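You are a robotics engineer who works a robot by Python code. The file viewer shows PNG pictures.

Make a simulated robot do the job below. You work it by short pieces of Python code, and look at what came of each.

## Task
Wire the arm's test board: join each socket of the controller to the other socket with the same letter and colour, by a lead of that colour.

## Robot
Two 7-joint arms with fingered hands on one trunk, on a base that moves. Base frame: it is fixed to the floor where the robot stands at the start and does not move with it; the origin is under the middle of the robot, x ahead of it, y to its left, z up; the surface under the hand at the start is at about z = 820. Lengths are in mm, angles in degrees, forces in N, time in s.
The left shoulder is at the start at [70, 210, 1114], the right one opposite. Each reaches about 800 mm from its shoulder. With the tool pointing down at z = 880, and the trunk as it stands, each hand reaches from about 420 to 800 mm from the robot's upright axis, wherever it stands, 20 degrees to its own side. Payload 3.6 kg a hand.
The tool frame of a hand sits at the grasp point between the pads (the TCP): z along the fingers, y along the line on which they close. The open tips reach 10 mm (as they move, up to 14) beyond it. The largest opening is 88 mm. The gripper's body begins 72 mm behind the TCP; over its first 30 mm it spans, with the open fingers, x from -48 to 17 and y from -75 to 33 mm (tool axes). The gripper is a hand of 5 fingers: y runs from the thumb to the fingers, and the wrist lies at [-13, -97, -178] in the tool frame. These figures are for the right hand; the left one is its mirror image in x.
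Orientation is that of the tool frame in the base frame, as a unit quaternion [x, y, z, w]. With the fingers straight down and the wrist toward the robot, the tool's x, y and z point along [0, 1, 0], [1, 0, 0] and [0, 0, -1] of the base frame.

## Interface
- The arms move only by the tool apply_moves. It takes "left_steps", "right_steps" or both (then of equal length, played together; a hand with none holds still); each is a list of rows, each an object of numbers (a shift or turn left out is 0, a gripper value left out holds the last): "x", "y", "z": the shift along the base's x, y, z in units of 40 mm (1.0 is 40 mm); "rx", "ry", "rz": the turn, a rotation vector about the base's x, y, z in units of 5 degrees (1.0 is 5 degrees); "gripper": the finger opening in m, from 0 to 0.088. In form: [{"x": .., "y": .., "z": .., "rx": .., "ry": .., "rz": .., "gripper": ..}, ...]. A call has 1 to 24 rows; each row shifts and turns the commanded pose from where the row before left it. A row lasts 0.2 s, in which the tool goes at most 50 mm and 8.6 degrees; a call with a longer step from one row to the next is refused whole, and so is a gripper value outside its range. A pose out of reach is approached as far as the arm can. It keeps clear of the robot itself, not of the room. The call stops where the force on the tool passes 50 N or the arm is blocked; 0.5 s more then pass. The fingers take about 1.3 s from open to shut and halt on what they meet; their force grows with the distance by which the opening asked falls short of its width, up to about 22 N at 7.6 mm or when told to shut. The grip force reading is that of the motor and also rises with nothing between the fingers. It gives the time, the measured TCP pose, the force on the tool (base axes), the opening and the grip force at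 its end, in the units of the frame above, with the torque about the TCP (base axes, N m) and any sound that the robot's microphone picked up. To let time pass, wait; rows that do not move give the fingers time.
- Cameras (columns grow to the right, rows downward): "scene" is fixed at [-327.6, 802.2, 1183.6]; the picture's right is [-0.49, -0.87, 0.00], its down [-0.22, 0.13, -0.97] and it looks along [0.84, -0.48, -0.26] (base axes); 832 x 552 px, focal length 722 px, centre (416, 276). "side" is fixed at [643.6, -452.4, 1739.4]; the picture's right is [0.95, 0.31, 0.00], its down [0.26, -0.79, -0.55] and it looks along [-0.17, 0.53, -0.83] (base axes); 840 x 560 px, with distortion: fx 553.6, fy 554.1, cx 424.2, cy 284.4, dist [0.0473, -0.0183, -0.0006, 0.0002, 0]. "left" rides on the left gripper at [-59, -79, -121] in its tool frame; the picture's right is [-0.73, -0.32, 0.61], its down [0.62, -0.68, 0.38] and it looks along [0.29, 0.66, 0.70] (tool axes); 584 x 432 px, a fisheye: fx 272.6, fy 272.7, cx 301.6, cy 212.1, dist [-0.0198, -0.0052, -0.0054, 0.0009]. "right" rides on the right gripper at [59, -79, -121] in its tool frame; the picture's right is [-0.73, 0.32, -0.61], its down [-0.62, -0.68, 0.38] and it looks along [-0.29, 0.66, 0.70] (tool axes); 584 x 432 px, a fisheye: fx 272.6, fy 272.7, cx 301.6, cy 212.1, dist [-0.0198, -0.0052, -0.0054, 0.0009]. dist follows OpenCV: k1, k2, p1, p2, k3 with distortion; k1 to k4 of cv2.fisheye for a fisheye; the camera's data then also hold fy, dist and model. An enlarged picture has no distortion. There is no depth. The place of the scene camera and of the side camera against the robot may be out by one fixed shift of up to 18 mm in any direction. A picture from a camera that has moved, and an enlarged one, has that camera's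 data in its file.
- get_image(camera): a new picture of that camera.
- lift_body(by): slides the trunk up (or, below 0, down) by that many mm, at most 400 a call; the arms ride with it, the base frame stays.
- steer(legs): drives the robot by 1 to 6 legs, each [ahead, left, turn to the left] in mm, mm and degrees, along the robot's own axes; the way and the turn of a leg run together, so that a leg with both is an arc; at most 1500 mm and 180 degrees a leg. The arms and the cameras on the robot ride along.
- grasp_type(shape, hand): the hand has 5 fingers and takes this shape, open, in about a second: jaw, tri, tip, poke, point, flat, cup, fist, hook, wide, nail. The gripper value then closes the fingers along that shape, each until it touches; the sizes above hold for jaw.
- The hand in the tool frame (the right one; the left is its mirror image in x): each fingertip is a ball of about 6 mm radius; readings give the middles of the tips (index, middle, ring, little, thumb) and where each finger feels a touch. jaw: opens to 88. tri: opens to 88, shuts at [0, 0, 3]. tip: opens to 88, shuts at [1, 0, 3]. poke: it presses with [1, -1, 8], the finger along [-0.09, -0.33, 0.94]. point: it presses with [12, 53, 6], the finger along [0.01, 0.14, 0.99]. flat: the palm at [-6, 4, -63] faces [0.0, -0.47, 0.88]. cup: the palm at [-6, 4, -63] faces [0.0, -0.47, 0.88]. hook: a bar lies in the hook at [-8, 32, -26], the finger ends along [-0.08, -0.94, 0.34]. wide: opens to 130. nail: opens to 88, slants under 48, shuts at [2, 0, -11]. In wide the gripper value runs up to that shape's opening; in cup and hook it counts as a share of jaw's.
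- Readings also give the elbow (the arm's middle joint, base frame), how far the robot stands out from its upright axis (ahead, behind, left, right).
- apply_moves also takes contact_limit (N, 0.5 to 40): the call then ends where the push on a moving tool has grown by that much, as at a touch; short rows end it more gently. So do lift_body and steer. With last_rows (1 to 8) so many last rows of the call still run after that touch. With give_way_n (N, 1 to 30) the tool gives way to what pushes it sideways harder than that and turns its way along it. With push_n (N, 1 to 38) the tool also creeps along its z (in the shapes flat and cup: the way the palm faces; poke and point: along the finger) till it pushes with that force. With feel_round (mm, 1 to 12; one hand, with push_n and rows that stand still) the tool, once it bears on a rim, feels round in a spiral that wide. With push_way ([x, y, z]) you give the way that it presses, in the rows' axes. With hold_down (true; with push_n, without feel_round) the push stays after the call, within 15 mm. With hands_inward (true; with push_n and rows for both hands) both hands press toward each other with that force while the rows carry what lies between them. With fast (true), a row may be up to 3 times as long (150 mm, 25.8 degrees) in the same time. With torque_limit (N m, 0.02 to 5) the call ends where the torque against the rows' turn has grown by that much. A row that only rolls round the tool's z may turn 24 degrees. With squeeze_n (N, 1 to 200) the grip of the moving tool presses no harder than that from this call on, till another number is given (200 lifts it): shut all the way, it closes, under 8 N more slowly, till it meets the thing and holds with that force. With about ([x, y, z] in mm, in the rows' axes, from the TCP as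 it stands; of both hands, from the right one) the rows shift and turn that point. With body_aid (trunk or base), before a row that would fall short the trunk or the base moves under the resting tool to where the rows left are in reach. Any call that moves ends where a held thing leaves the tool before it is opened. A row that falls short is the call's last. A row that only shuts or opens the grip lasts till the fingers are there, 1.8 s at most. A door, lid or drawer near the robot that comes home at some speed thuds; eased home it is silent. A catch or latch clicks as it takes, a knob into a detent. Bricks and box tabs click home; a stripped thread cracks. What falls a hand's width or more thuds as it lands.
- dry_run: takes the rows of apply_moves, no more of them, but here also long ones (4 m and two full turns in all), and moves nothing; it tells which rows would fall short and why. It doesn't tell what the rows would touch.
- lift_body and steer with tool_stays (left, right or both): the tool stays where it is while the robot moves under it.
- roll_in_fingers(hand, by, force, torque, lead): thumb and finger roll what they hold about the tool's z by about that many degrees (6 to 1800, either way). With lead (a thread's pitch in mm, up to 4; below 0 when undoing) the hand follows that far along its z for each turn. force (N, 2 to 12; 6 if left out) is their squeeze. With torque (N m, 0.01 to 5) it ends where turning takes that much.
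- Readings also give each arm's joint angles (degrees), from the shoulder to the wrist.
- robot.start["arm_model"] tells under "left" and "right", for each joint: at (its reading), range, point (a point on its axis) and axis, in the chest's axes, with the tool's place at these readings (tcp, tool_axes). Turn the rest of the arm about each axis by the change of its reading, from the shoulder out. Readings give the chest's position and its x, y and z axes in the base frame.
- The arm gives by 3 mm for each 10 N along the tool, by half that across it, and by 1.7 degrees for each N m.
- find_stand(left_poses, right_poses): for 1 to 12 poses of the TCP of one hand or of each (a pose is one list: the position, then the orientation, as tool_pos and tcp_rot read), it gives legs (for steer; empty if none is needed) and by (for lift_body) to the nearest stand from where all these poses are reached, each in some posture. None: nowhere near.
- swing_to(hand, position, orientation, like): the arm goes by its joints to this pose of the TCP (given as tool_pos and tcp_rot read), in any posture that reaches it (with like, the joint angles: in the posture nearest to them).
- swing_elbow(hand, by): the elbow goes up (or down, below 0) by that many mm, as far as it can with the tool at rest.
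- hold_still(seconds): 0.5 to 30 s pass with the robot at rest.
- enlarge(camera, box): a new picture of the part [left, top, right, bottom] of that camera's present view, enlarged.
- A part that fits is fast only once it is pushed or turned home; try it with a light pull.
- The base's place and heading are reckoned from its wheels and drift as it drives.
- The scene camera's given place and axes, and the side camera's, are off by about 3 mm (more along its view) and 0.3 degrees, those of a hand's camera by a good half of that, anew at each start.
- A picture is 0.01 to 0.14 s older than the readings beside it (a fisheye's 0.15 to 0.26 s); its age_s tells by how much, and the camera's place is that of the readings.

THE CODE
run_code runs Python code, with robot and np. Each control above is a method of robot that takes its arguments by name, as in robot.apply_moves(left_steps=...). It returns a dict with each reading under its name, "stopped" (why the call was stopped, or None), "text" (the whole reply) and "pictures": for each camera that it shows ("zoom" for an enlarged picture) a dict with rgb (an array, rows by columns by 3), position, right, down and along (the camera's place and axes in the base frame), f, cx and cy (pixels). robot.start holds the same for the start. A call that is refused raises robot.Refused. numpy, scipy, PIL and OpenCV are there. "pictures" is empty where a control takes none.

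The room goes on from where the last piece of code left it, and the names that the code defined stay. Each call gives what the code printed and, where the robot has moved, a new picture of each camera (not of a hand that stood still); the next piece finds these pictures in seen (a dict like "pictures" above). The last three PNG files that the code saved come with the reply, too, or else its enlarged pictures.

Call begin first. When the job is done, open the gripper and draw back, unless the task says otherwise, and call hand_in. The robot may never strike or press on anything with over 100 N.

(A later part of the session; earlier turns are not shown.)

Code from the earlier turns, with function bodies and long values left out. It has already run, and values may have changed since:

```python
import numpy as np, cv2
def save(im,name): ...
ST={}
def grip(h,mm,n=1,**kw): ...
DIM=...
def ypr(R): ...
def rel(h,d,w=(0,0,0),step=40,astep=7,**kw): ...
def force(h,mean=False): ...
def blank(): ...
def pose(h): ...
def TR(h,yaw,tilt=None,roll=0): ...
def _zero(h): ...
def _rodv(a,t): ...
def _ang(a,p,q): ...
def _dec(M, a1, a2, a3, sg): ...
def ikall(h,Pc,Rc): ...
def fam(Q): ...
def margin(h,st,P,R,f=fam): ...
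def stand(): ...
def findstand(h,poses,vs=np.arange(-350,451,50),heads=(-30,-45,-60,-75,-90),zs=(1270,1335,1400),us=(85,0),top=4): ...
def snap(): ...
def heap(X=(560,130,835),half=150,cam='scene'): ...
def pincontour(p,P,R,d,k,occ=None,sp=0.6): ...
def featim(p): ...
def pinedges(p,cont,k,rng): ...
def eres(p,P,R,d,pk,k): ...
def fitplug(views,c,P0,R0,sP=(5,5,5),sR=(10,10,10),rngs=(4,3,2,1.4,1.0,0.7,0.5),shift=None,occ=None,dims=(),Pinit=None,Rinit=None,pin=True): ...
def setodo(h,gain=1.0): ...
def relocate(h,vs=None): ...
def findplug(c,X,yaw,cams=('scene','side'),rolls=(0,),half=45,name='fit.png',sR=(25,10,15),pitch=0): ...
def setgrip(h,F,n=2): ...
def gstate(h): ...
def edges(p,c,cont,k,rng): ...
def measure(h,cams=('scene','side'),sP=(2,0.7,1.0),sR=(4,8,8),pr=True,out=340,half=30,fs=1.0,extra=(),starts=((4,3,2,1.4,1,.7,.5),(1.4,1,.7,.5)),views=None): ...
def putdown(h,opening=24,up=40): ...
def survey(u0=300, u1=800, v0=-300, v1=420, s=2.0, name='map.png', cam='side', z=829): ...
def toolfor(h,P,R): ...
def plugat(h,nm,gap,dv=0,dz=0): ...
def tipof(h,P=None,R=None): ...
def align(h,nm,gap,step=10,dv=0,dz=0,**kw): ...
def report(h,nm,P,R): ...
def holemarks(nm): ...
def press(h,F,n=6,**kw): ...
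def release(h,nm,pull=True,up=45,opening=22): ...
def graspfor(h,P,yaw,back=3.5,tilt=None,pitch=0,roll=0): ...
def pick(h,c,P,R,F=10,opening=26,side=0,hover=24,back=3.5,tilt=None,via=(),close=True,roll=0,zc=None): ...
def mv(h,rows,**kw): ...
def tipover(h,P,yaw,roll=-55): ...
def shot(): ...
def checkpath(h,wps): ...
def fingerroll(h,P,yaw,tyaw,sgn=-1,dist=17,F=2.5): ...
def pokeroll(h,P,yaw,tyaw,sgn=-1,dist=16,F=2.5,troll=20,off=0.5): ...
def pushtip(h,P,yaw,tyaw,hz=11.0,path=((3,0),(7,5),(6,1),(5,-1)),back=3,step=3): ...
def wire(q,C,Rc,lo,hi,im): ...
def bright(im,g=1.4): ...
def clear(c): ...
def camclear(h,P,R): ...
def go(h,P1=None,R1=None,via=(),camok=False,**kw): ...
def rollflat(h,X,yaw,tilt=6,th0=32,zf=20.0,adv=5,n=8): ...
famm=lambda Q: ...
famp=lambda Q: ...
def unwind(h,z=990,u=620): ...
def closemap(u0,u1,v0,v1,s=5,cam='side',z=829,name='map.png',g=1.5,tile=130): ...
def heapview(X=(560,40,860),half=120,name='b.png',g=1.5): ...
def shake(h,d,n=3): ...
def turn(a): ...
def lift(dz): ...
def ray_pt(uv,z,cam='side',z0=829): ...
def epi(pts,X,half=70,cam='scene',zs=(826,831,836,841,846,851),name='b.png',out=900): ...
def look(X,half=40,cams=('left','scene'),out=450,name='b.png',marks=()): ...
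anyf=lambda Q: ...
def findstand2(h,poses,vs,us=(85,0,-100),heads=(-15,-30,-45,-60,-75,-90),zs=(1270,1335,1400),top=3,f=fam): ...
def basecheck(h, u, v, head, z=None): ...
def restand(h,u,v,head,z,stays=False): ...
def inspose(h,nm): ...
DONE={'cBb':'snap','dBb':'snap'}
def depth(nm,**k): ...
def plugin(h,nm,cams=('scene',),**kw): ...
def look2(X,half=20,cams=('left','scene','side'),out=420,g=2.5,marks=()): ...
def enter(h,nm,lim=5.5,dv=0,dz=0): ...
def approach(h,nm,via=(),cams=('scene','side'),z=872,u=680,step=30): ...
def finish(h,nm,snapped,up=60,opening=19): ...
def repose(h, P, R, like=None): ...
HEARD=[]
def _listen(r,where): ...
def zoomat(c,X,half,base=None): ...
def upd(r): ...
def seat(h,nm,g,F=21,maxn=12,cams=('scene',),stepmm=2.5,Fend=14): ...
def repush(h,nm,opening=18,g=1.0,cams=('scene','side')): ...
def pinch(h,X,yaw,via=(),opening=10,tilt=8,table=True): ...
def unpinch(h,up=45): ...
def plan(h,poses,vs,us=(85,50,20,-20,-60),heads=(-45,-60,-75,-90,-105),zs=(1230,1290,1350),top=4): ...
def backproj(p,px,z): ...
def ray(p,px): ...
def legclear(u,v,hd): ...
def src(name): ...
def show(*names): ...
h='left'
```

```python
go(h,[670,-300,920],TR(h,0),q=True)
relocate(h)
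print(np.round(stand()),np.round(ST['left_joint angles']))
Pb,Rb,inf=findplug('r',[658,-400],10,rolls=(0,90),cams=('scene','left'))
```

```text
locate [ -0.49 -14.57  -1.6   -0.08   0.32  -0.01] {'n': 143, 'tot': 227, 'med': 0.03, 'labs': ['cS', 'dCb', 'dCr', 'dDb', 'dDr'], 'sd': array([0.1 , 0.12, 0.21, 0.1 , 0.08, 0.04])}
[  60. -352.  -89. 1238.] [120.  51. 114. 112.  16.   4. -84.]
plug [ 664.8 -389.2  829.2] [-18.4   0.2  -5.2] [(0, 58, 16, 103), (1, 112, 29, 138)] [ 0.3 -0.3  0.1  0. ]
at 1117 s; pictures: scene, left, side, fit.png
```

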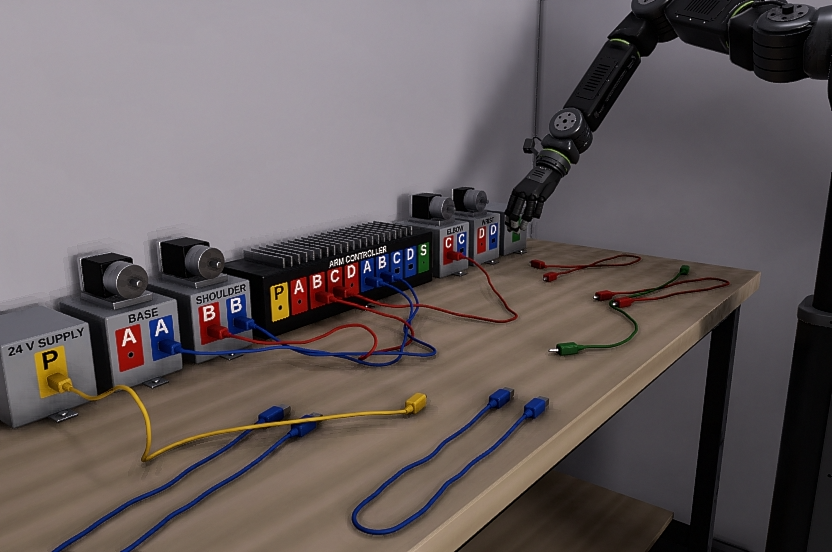

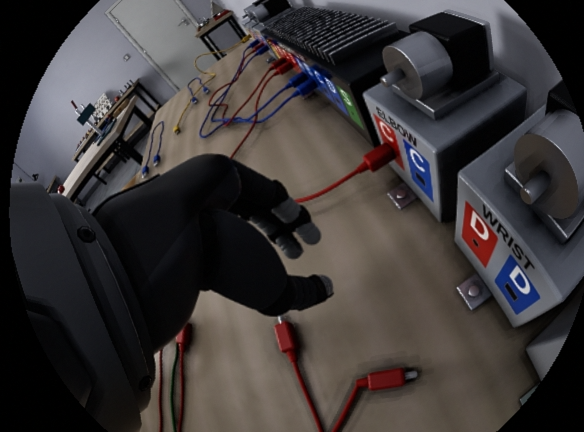

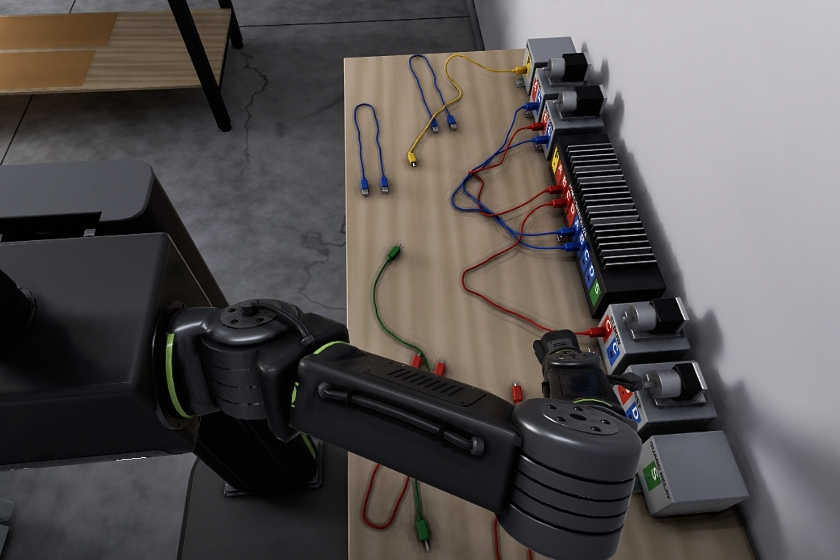

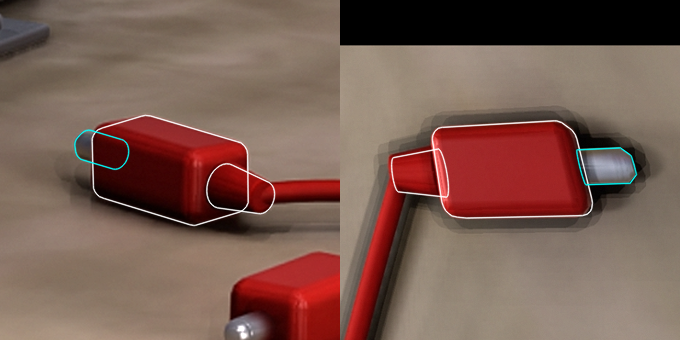

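```python
G,RG=graspfor(h,Pb,ypr(Rb)[0],back=4.5); print(margin(h,stand(),G,RG))
ims=pick(h,'r',Pb,Rb,F=10,opening=26,back=4.5,via=[([660,-380,890],TR(h,-12))])
print(np.round(ST['left_joint angles']))
```

```text
(np.float64(28.488111874243415), array([  51.16,    9.88,  118.51,  109.56,  120.35,   49.76, -141.01]))
hover fit [-1.4 -0.9  0. ] [-19.5   0.9  -4.7] [(0, 96, 36, 101)]
STOPPED: stopped in row 8 (left hand): touch
touch z 835.8 ['left_touch: [-, [10.2, 17.5, 10.0], -, -, -]']
low fit [3.3 1.6 0.6] [(0, 116, 37, 140)]
t 1124.3 w 9.5 F 9.7 [[-7.7, 12.3, 3.5], [7.0, 12.5, 3.7], [-0.3, -10.8, 2.2]] ['[[-7.2, 7.7, 4.6], [6.4, 8.2, 3.0], -, -, [0.3, -6.9, 2.0]]']
[ 98.  46. 138. 110.  15. -11. -81.]
at 1124 s; pictures: scene, left, side, fit.png
```

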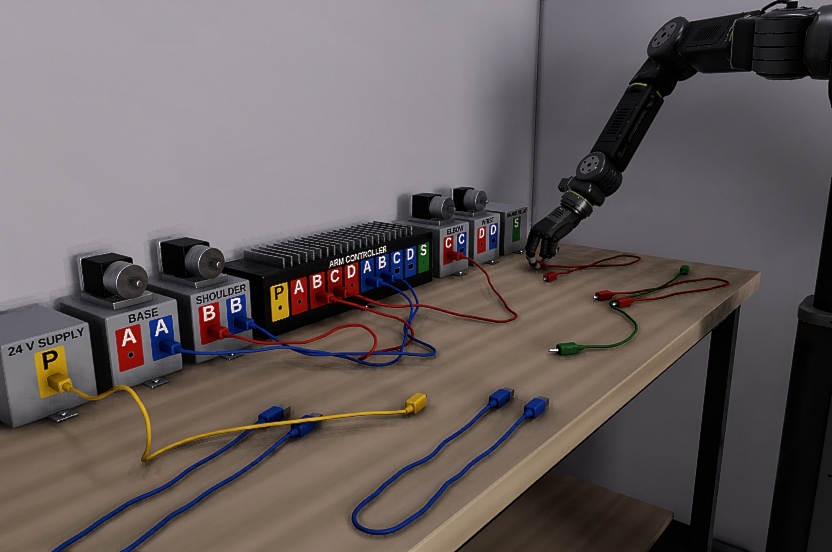

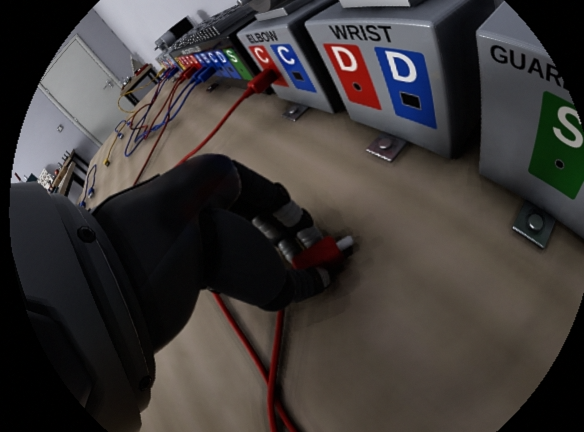

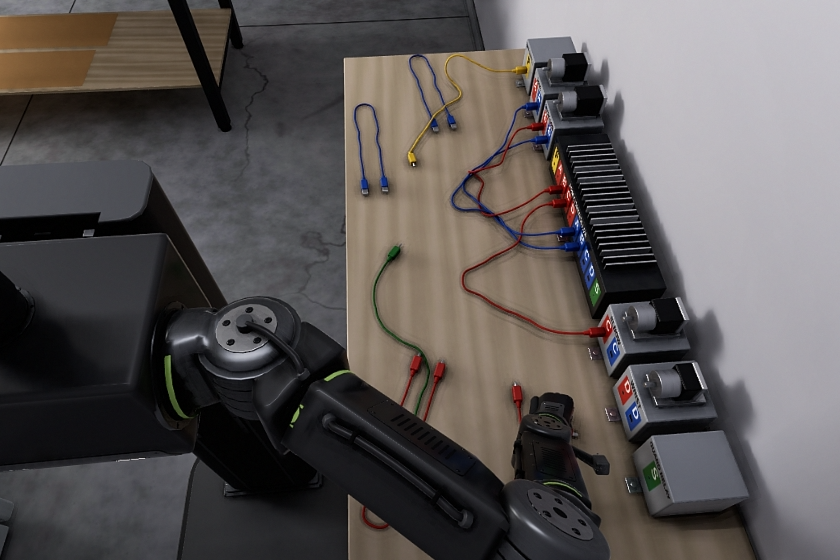

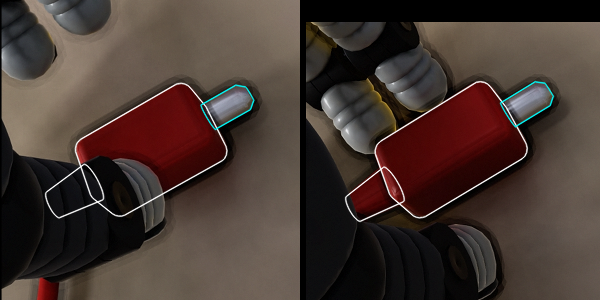

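```python
P,R=pose(h)
rel(h,[0,0,25],step=8)
go(h,[555,-250,900],TR(h,10),via=[([630,-395,890],R),([560,-370,900],TR(h,0))],step=16,q=True)
gstate(h); print(np.round(ST['left_joint angles']))
```

```text
t 1129.3 w 9.9 F 10.6 [[-8.2, 12.5, 2.9], [7.7, 10.9, 2.3], [-0.3, -10.8, 2.2]] ['[[-7.7, 7.9, 3.0], [8.1, 8.2, 2.5], -, -, [-0.1, -7.0, 2.9]]']
[126.  59. 111. 129.  13. -14. -77.]
at 1129 s; pictures: scene, left, side
```

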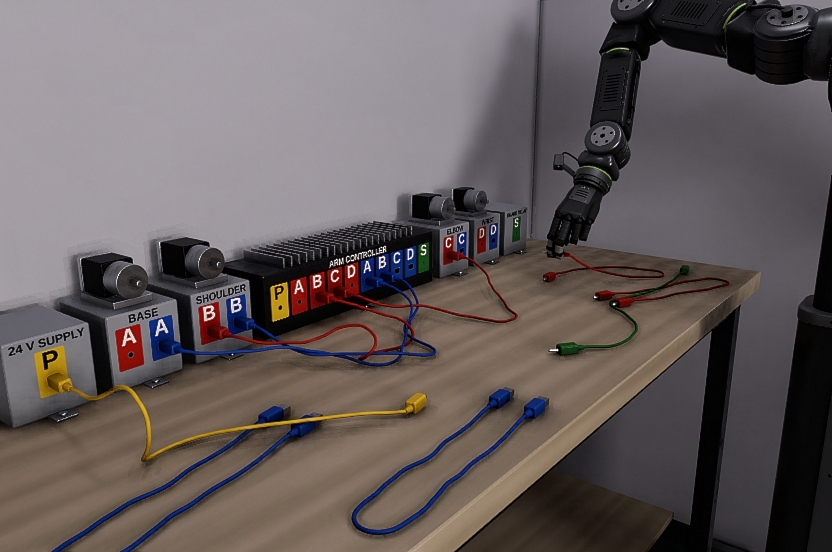

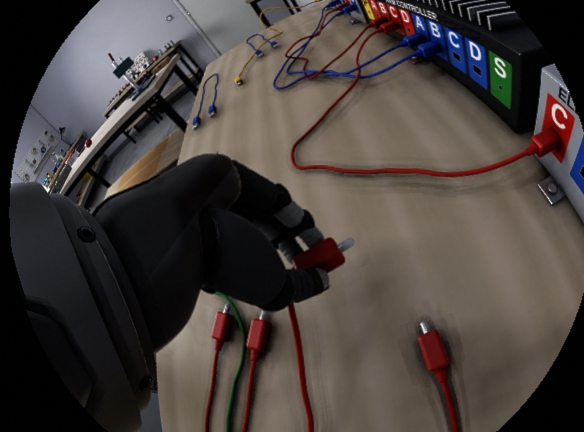

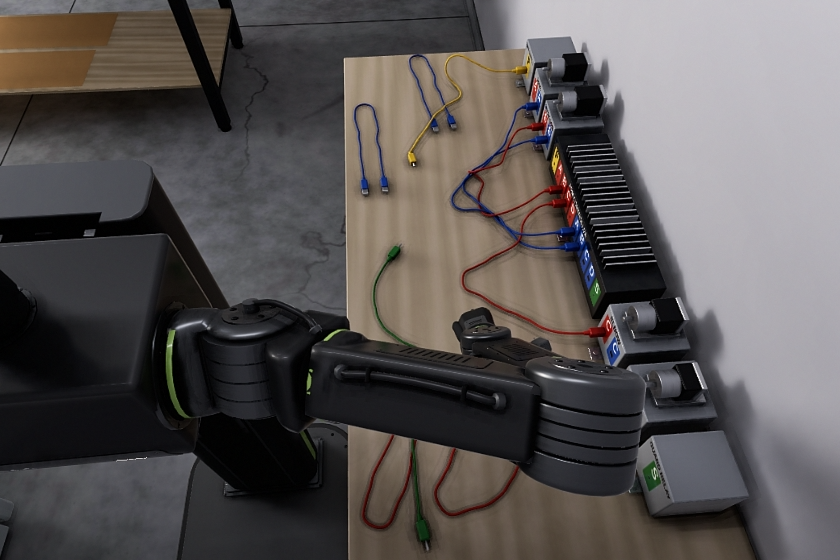

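```python
print([ (st,[round(margin(h,st,P,R)[0]) for P,R in inspose(h,'cDr')]) for st in [(50,-150,-85,1240),(60,-160,-80,1240),(70,-100,-80,1240),(50,-50,-85,1240)]])
restand(h,60,-190,-82,1240)
gstate(h)
go(h,[665,25,915],TR(h,0),via=[([600,-5,915],TR(h,5))],step=16,q=True)
relocate(h); print(np.round(ST['left_joint angles']))
m=closemap(480,780,-450,150,s=2)
```

```text
[((50, -150, -85, 1240), [38, 40]), ((60, -160, -80, 1240), [35, 37]), ((70, -100, -80, 1240), [33, 31]), ((50, -50, -85, 1240), [32, 32])]
drive None [  57.8 -195.9  -82.6]
stand [  58. -196.  -83. 1236.] hand [538. -35. 900.]
t 1131.4 w 10.5 F 9.9 [[-6.7, 11.5, 2.9], [7.7, 10.9, 2.3], [0.5, -12.2, 2.5]] ['[[-6.6, 7.1, 3.3], [7.8, 7.6, 3.0], -, -, [-0.5, -8.1, 3.3]]']
locate [ 0.75  5.51 -0.76  0.03  0.18  0.01] {'n': 195, 'tot': 385, 'med': 0.076, 'labs': ['cAb', 'cAr', 'cBb', 'cBr', 'cCb', 'cCr', 'cDb', 'cDr', 'cP'], 'sd': array([0.09, 0.12, 0.2 , 0.09, 0.08, 0.03])}
[144.  67.  88. 106. -10.  -7. -79.]
at 1134 s; pictures: scene, right, left, side, map.png
```

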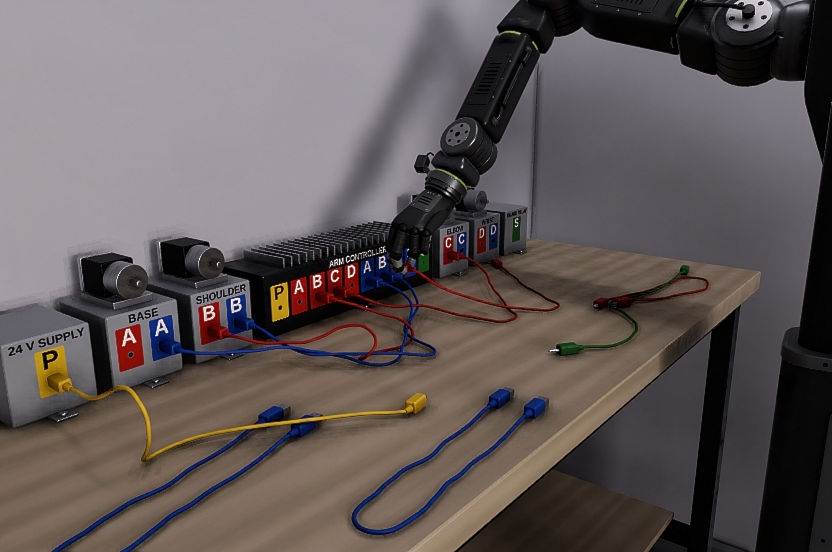

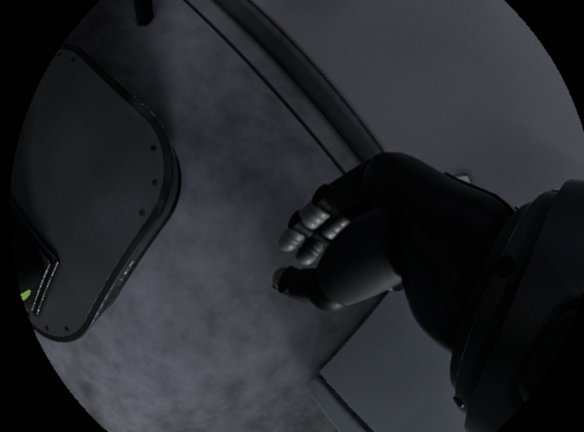

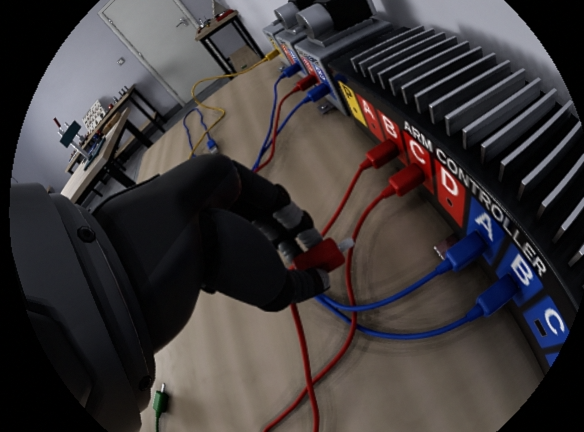

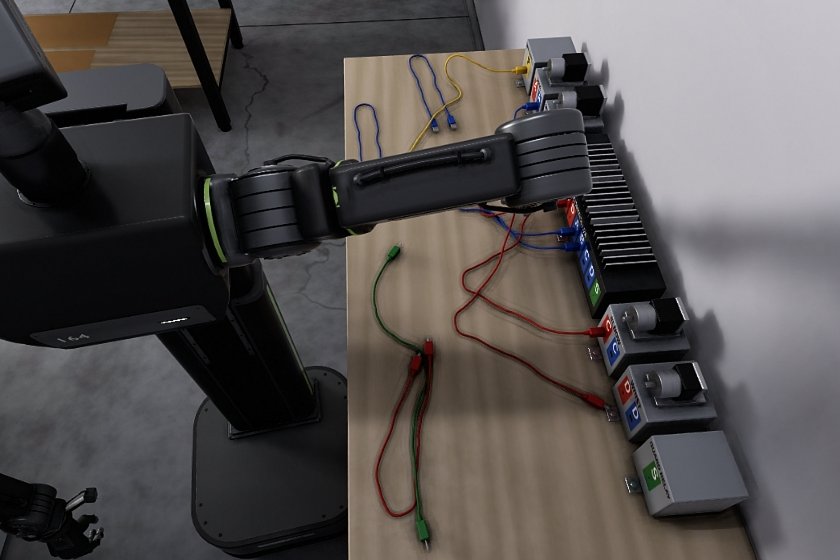

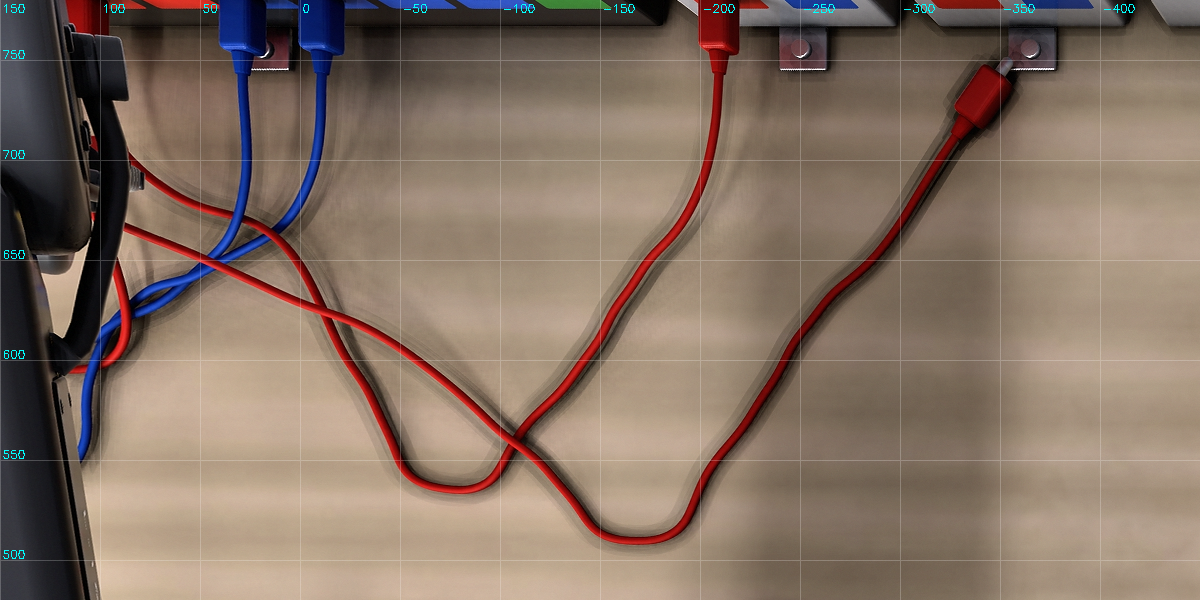

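```python
approach(h,'cDr',z=892,step=12,cams=('scene',))
a=look2([735,45,864],half=45,cams=('left','scene'),out=450,g=1.6); save(a,'b.png')
```

```text
locate [-1.64 -0.67  1.43 -0.    0.1  -0.06] {'n': 205, 'tot': 363, 'med': 0.055, 'labs': ['cAb', 'cAr', 'cBb', 'cBr', 'cCb', 'cCr', 'cDb', 'cDr', 'cP'], 'sd': array([0.06, 0.08, 0.18, 0.08, 0.08, 0.02])}
held [682.5  38.9 887.5] [-0.4 -0.5 -5.1] | in hand [ 4.1  0.3 -6. ] [-0.4 -0.3 -5.1] [(0, 67, 18, 105), (1, 53, 8, 111)] sd [0.1 0.4 0.5 1.5 0.3 0.4] [ 1.2 -0.8]
locate [ 1.93  0.44 -0.42  0.06  0.    0.07] {'n': 111, 'tot': 325, 'med': 0.034, 'labs': ['cAb', 'cAr', 'cBb', 'cBr', 'cCb', 'cCr', 'cDr', 'cP'], 'sd': array([0.06, 0.1 , 0.35, 0.15, 0.08, 0.03])}
held [715.3  39.5 864.2] [ 1.  -0.7 -6.6] | in hand [ 4.2  0.2 -5.6] [ 0.5 -1.2 -6.6] [(0, 88, 32, 106), (1, 51, 9, 110)] sd [0.1 0.3 0.4 1.4 0.3 0.3] [-0.4  0.3]
   tip - socket [-30.05   0.61  -0.06] ypr [ 1.  -0.7 -6.6]
q [132  75 101  90  -8   0 -77] F [-0.3  0.6 -0.6]
at 1137 s; pictures: scene, left, side, appr.png, b.png
```

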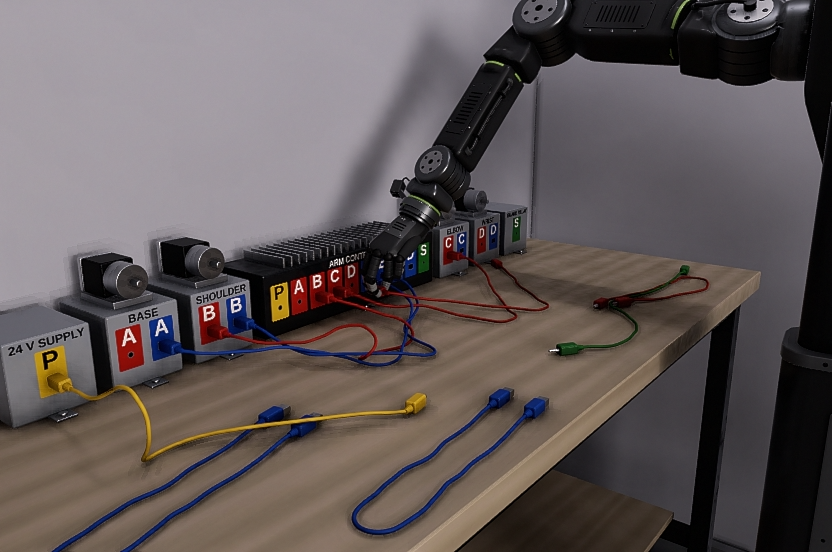

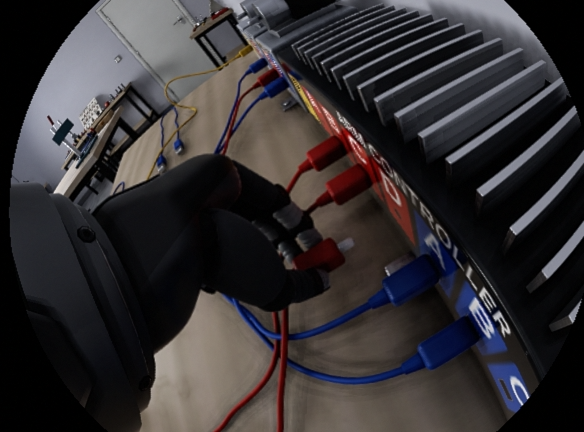

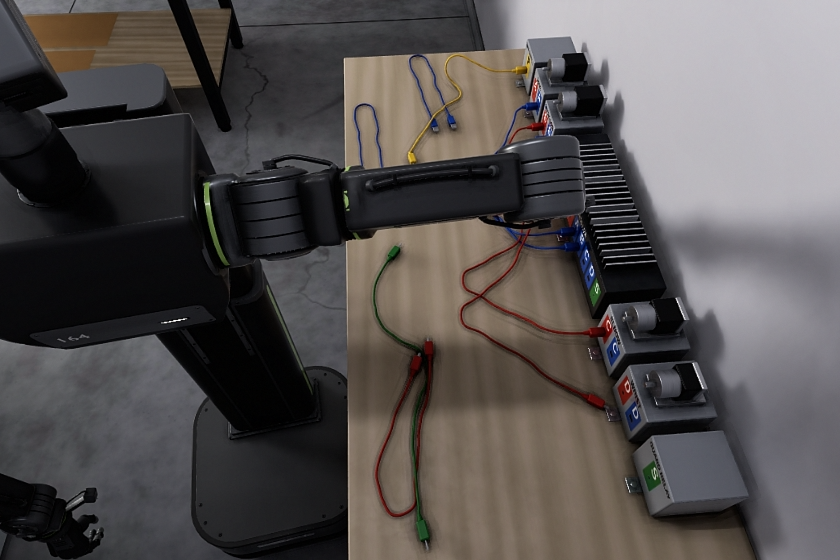

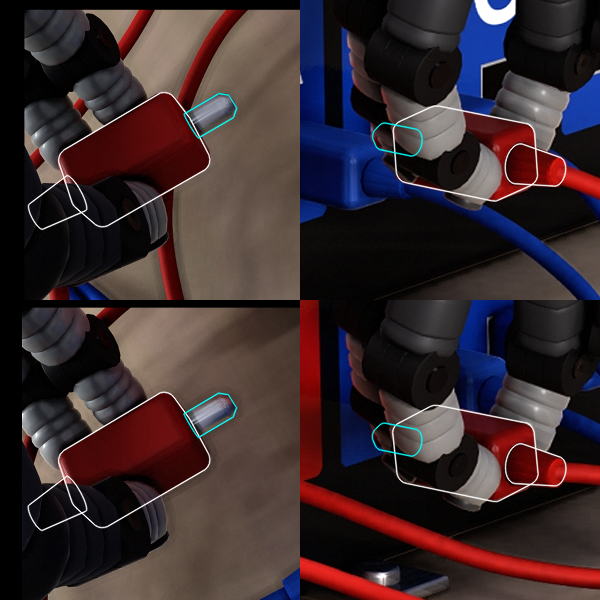

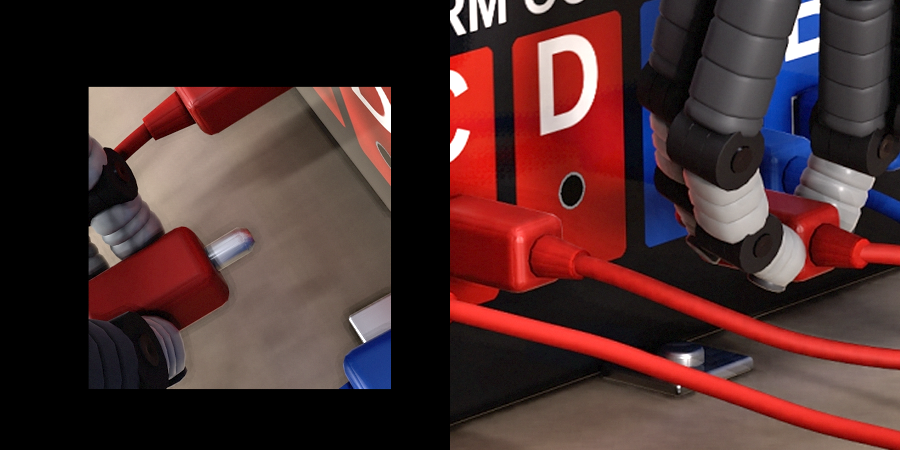

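```python
print(plugin(h,'cDr',cams=('scene',))); print(HEARD[-2:])
```

```text
tip - socket [-3.04 -0.02  0.22] ypr [-0.1  0.3 -6.8]
STOPPED: stopped in row 14 (left hand): touch
moved [3.3 0.3 1.5] F [-2.6 -0.1  0.4]
cDr gap 6.96 off [ 0.1 -0.3] [-0.9  2.1 -1.8] [(0, 39, 0, 91)]  
cDr gap 6.31 off [ 0.1 -0.2] [-0.1  0.8 -6.6] [(0, 34, 0, 89)]     F [-5.  -0.6  1.6] tcp u 744.1
cDr gap 5.11 off [-0.  0.] [ 0.   0.4 -6.4] [(0, 37, 0, 90)]     F [-7.9 -0.4  0.1] tcp u 746.1
cDr gap 3.03 off [-0.1  0.3] [ 0.2 -0.3 -4.9] [(0, 43, 0, 91)]     F [-10.    1.3  -0.1] tcp u 748.1
  >> heard: snap
cDr gap 2.49 off [-0.3  0.7] [ 0.6 -1.9 -7.3] [(0, 30, 0, 88)]     F [-8.1 -1.5  0.9] tcp u 750.4
cDr gap 1.65 off [-0.1  0.4] [ 0.3 -0.6 -6.8] [(0, 38, 0, 90)]     F [-11.3  -0.7   1.5] tcp u 752.2
cDr gap 0.66 off [-0.1  0.3] [ 0.5 -0.4 -6.1] [(0, 38, 0, 90)]     F [-15.2   0.   -0.4] tcp u 754.2
cDr gap 0.62 off [-0.   0.2] [ 0.3  0.2 -6.5] [(0, 40, 0, 90), (1, 45, 0, 101)]
(np.float64(0.6639287478673168), True)
[(1100.4, 'move', 'heard: snap'), (1149.7, 'move', 'heard: snap')]
at 1160 s; pictures: scene, left, side, held.png, seat.png, done.png
```

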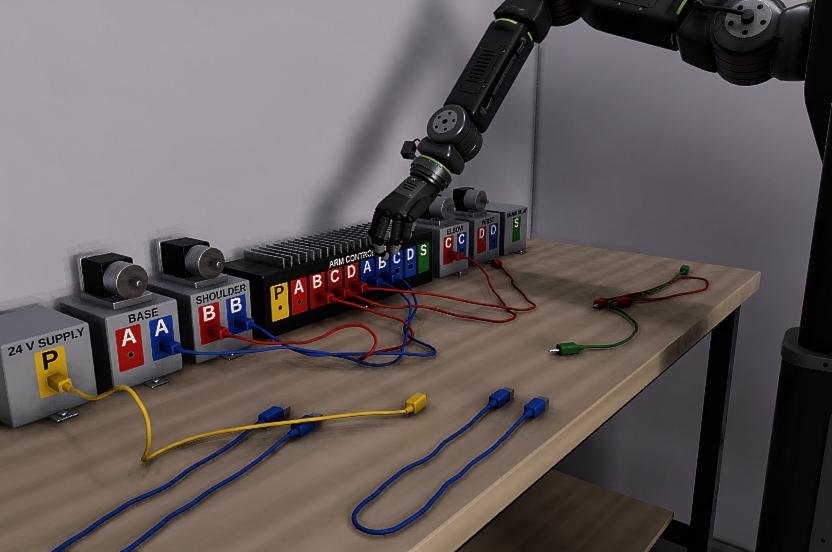

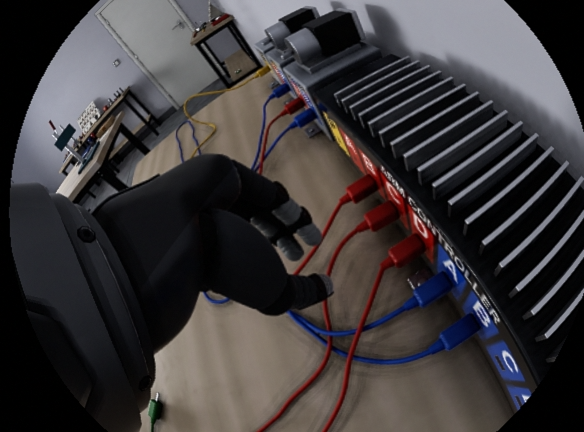

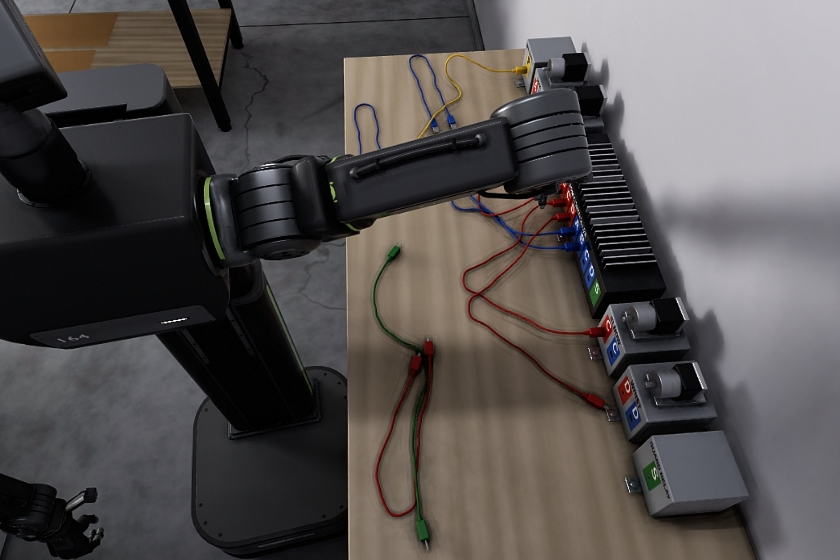

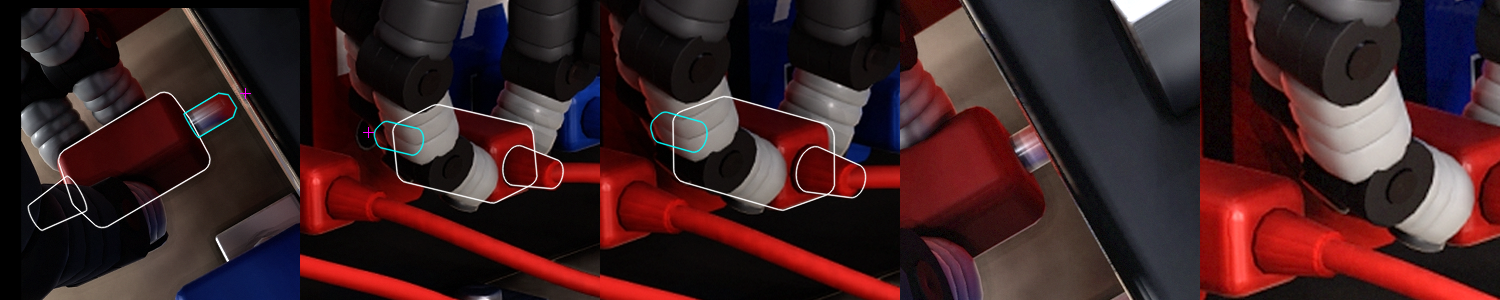

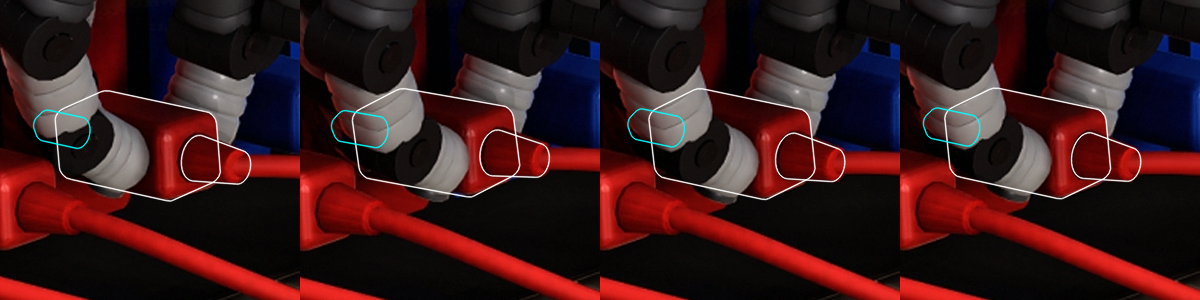

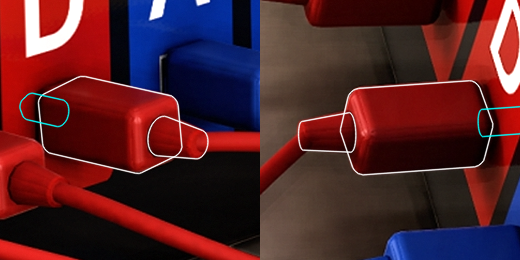

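```python
Pa,Ra,inf=findplug('r',[732,-341],-33,rolls=(0,90),cams=('scene','side'))
G,RG=graspfor(h,Pa,ypr(Ra)[0],back=4.5)
print('cam',camclear(h,G,RG),'clear',clear(G),margin(h,stand(),G,RG))
print([margin(h,stand(),P,R) for P,R in inspose(h,'dDr')])
show('camclear','clear')
m=closemap(600,790,-420,-200,s=4)
```

```text
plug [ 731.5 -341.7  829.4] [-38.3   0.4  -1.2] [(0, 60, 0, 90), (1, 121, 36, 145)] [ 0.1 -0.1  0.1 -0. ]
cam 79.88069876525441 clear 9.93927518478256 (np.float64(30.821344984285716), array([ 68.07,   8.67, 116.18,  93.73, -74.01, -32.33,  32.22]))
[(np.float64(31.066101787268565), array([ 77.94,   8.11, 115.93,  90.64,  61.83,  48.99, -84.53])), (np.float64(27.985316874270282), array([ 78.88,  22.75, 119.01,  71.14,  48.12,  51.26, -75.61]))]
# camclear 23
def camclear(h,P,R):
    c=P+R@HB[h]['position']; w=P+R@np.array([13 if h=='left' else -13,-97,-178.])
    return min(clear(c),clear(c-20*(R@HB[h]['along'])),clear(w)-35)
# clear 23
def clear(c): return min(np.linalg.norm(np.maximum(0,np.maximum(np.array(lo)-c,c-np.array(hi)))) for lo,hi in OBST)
at 1160 s; pictures: fit.png, map.png
```

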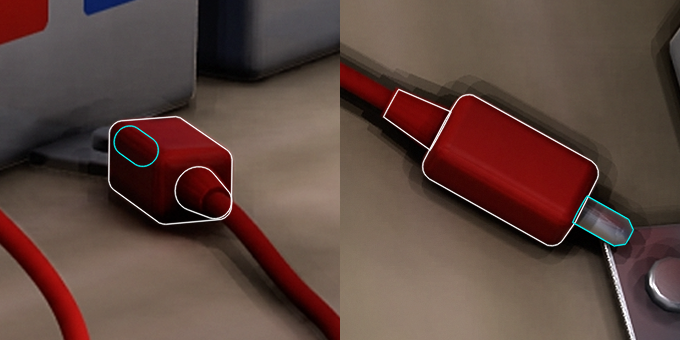

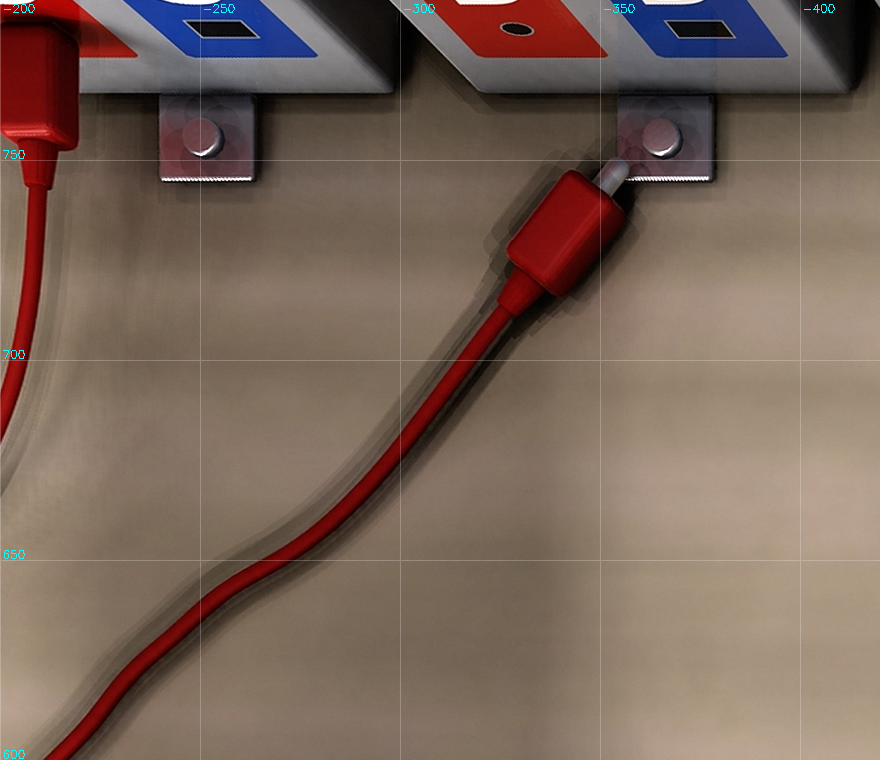

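```python
grip(h,25)
go(h,G+[-60,0,40],RG,via=[([660,-100,940],TR(h,-5)),([660,-300,920],TR(h,-30))],q=True)
relocate(h)
r=go(h,G+[0,0,24],RG,via=[(G+[-30,0,24],RG)],step=8,contact_limit=2,q=True)
print(np.round(ST['left_joint angles']))
a=look2([750,-325,880],half=70,cams=('left','scene','side'),out=420,g=1.6); save(a,'b.png')
```

```text
go left [ 665.2 -337.7  874. ] err [ 2.8 -1.3 -0.1] [-0.3  0.   0. ] q [102  18 137 112   3  -7 -73] F [ 0.6  0.1 -0.6]
locate [ 0.72  0.32 -0.43  0.05  0.25  0.  ] {'n': 140, 'tot': 196, 'med': 0.037, 'labs': ['dCb', 'dCr', 'dDb', 'dDr', 'dS'], 'sd': array([0.08, 0.14, 0.21, 0.08, 0.11, 0.06])}
go left [ 732.5 -338.8  859.3] err [-4.4 -0.1 -1.4] [ 0.1  0.3 -0.1] q [ 99  28 137  97  -1   0 -74] F [-0.4 -0.4  0.5]
[ 99.  28. 137.  97.  -1.  -0. -74.]
at 1167 s; pictures: scene, left, side, b.png
```

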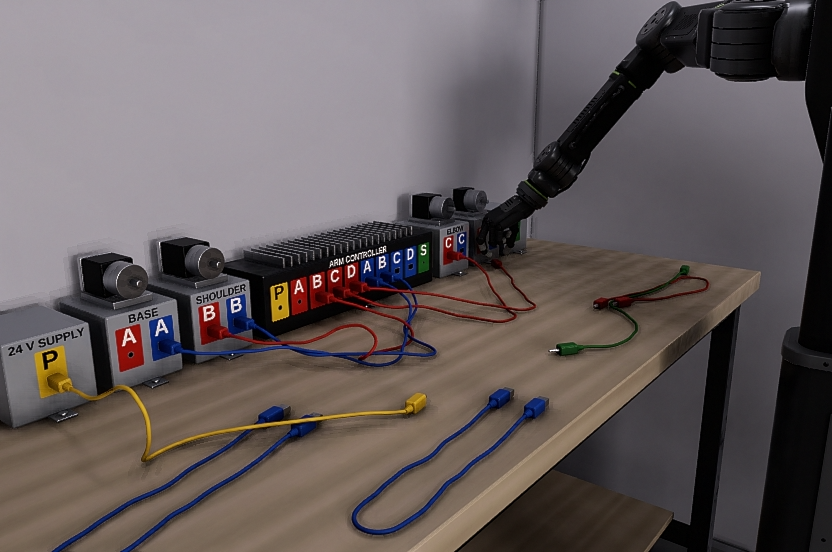

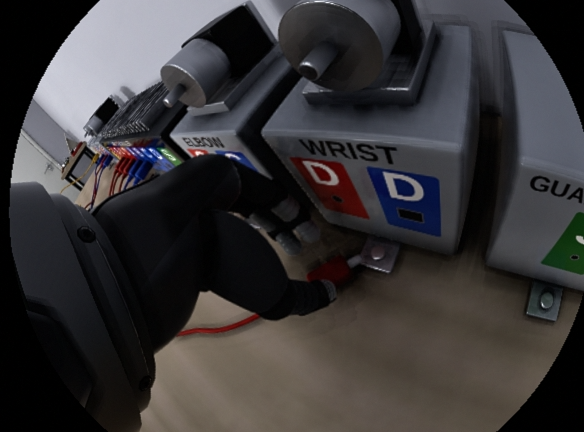

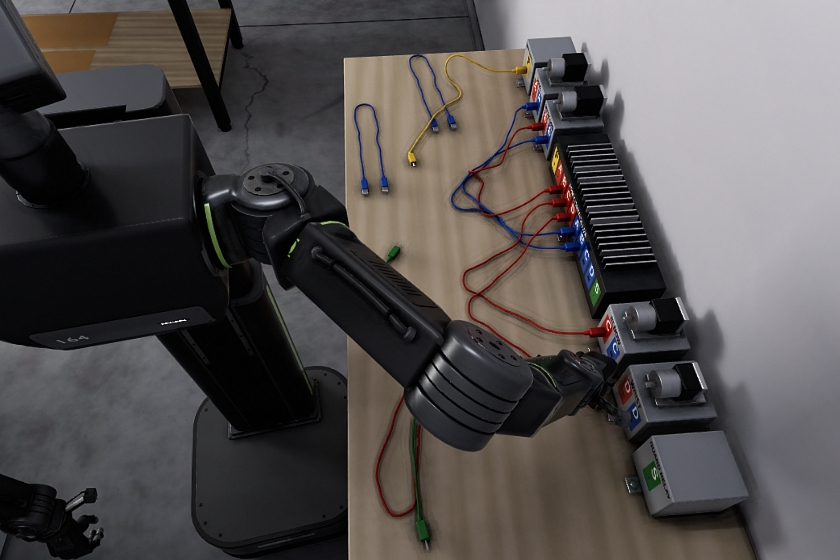

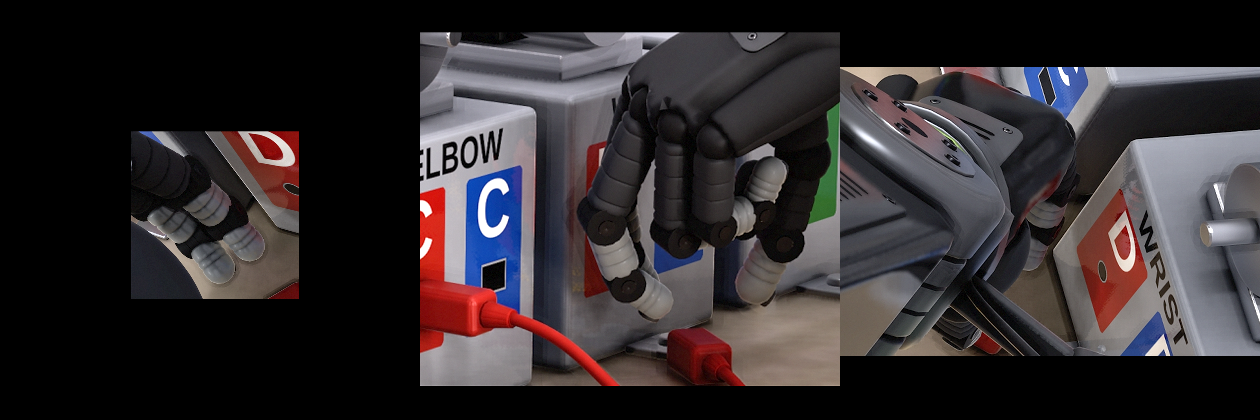

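```python
ims=pick(h,'r',Pa,Ra,F=10,opening=25,back=4.5)
print(np.round(ST['left_joint angles']),force(h).round(1))
```

```text
hover fit [2.2 1.1 0.1] [-39.5   1.   -2.5] [(0, 83, 37, 112)]
STOPPED: stopped in row 5 (left hand): touch
touch z 836.6 []
low fit [-1.2 -0.9  0.6] [(0, 103, 37, 121)]
t 1173.9 w 8.1 F 10.1 [[-8.4, 10.1, 3.5], [7.1, 11.2, 3.0], [1.1, -11.8, 2.9]] ['[[-8.0, 6.3, 4.3], [7.7, 7.0, 3.0], -, -, [-0.7, -8.0, 3.4]]']
[ 95.  28. 139.  95.  -0.  -2. -73.] [-0.1 -0.3 -1. ]
at 1174 s; pictures: scene, left, side, fit.png
```

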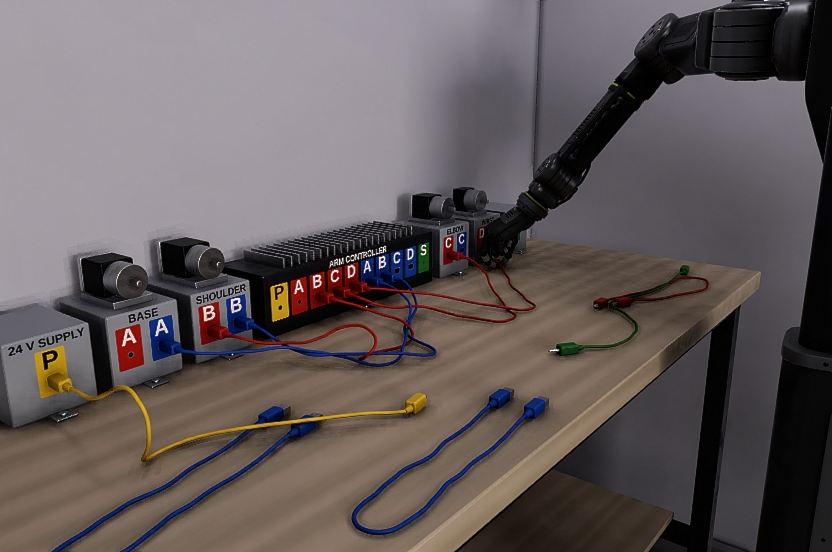

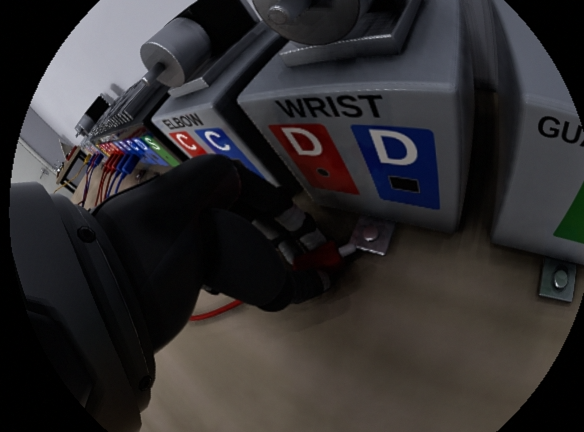

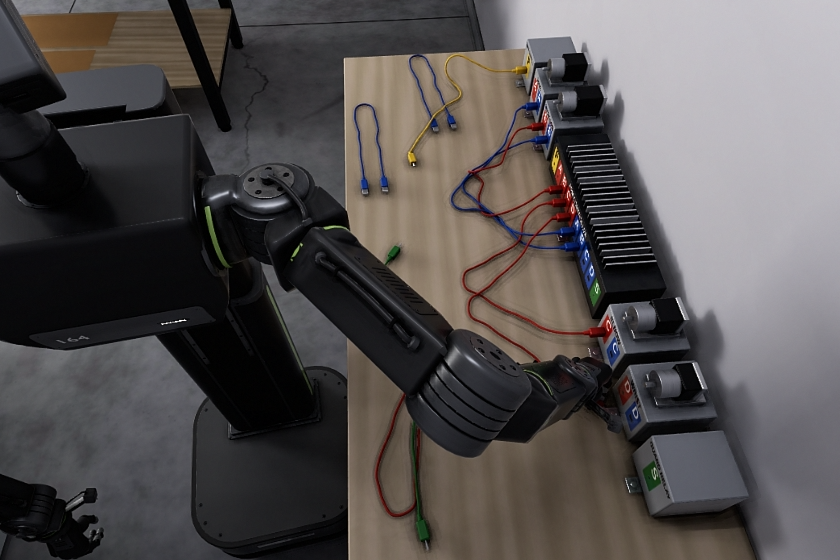

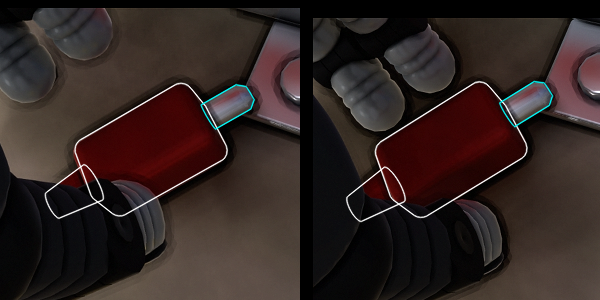

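```python
rel(h,[-4,2,10],step=4); rel(h,[-40,0,22],step=12)
approach(h,'dDr',z=872,step=12,cams=('scene',))
```

```text
locate [-1.12 -0.51 -1.06  0.27  0.11 -0.93] {'n': 124, 'tot': 190, 'med': 0.07, 'labs': ['dCb', 'dCr', 'dDb', 'dDr', 'dS'], 'sd': array([0.06, 0.1 , 0.18, 0.1 , 0.11, 0.04])}
held [ 682.6 -343.7  865.8] [-6.1 -0.8 -5.6] | in hand [ 3.9 -0.6 -5.9] [-5.2 -0.7 -5.9] [(0, 59, 13, 104), (1, 57, 16, 117)] sd [0.1 0.4 0.5 1.6 0.3 0.4] [-0.2 -0.2]
locate [-0.98 -0.45  0.77 -0.   -0.01  0.1 ] {'n': 19, 'tot': 128, 'med': 0.044, 'labs': ['dCb', 'dCr', 'dDb'], 'sd': array([0.43, 1.  , 1.59, 0.25, 0.21, 0.23])}
held [ 713.4 -342.6  863.9] [ 0.1  0.1 -6.1] | in hand [ 4.  -0.5 -6.1] [-5.2 -0.6 -6.1] [(0, 65, 20, 104), (1, 62, 20, 121)] sd [0.1 0.3 0.5 1.5 0.3 0.4] [ 1.  -0.2]
   tip - socket [-31.93   0.19  -0.06] ypr [ 0.1  0.1 -6.1]
q [ 97  26 135  83  15  40 -51] F [0.1 0.7 0.1]
at 1179 s; pictures: scene, left, side, appr.png
```

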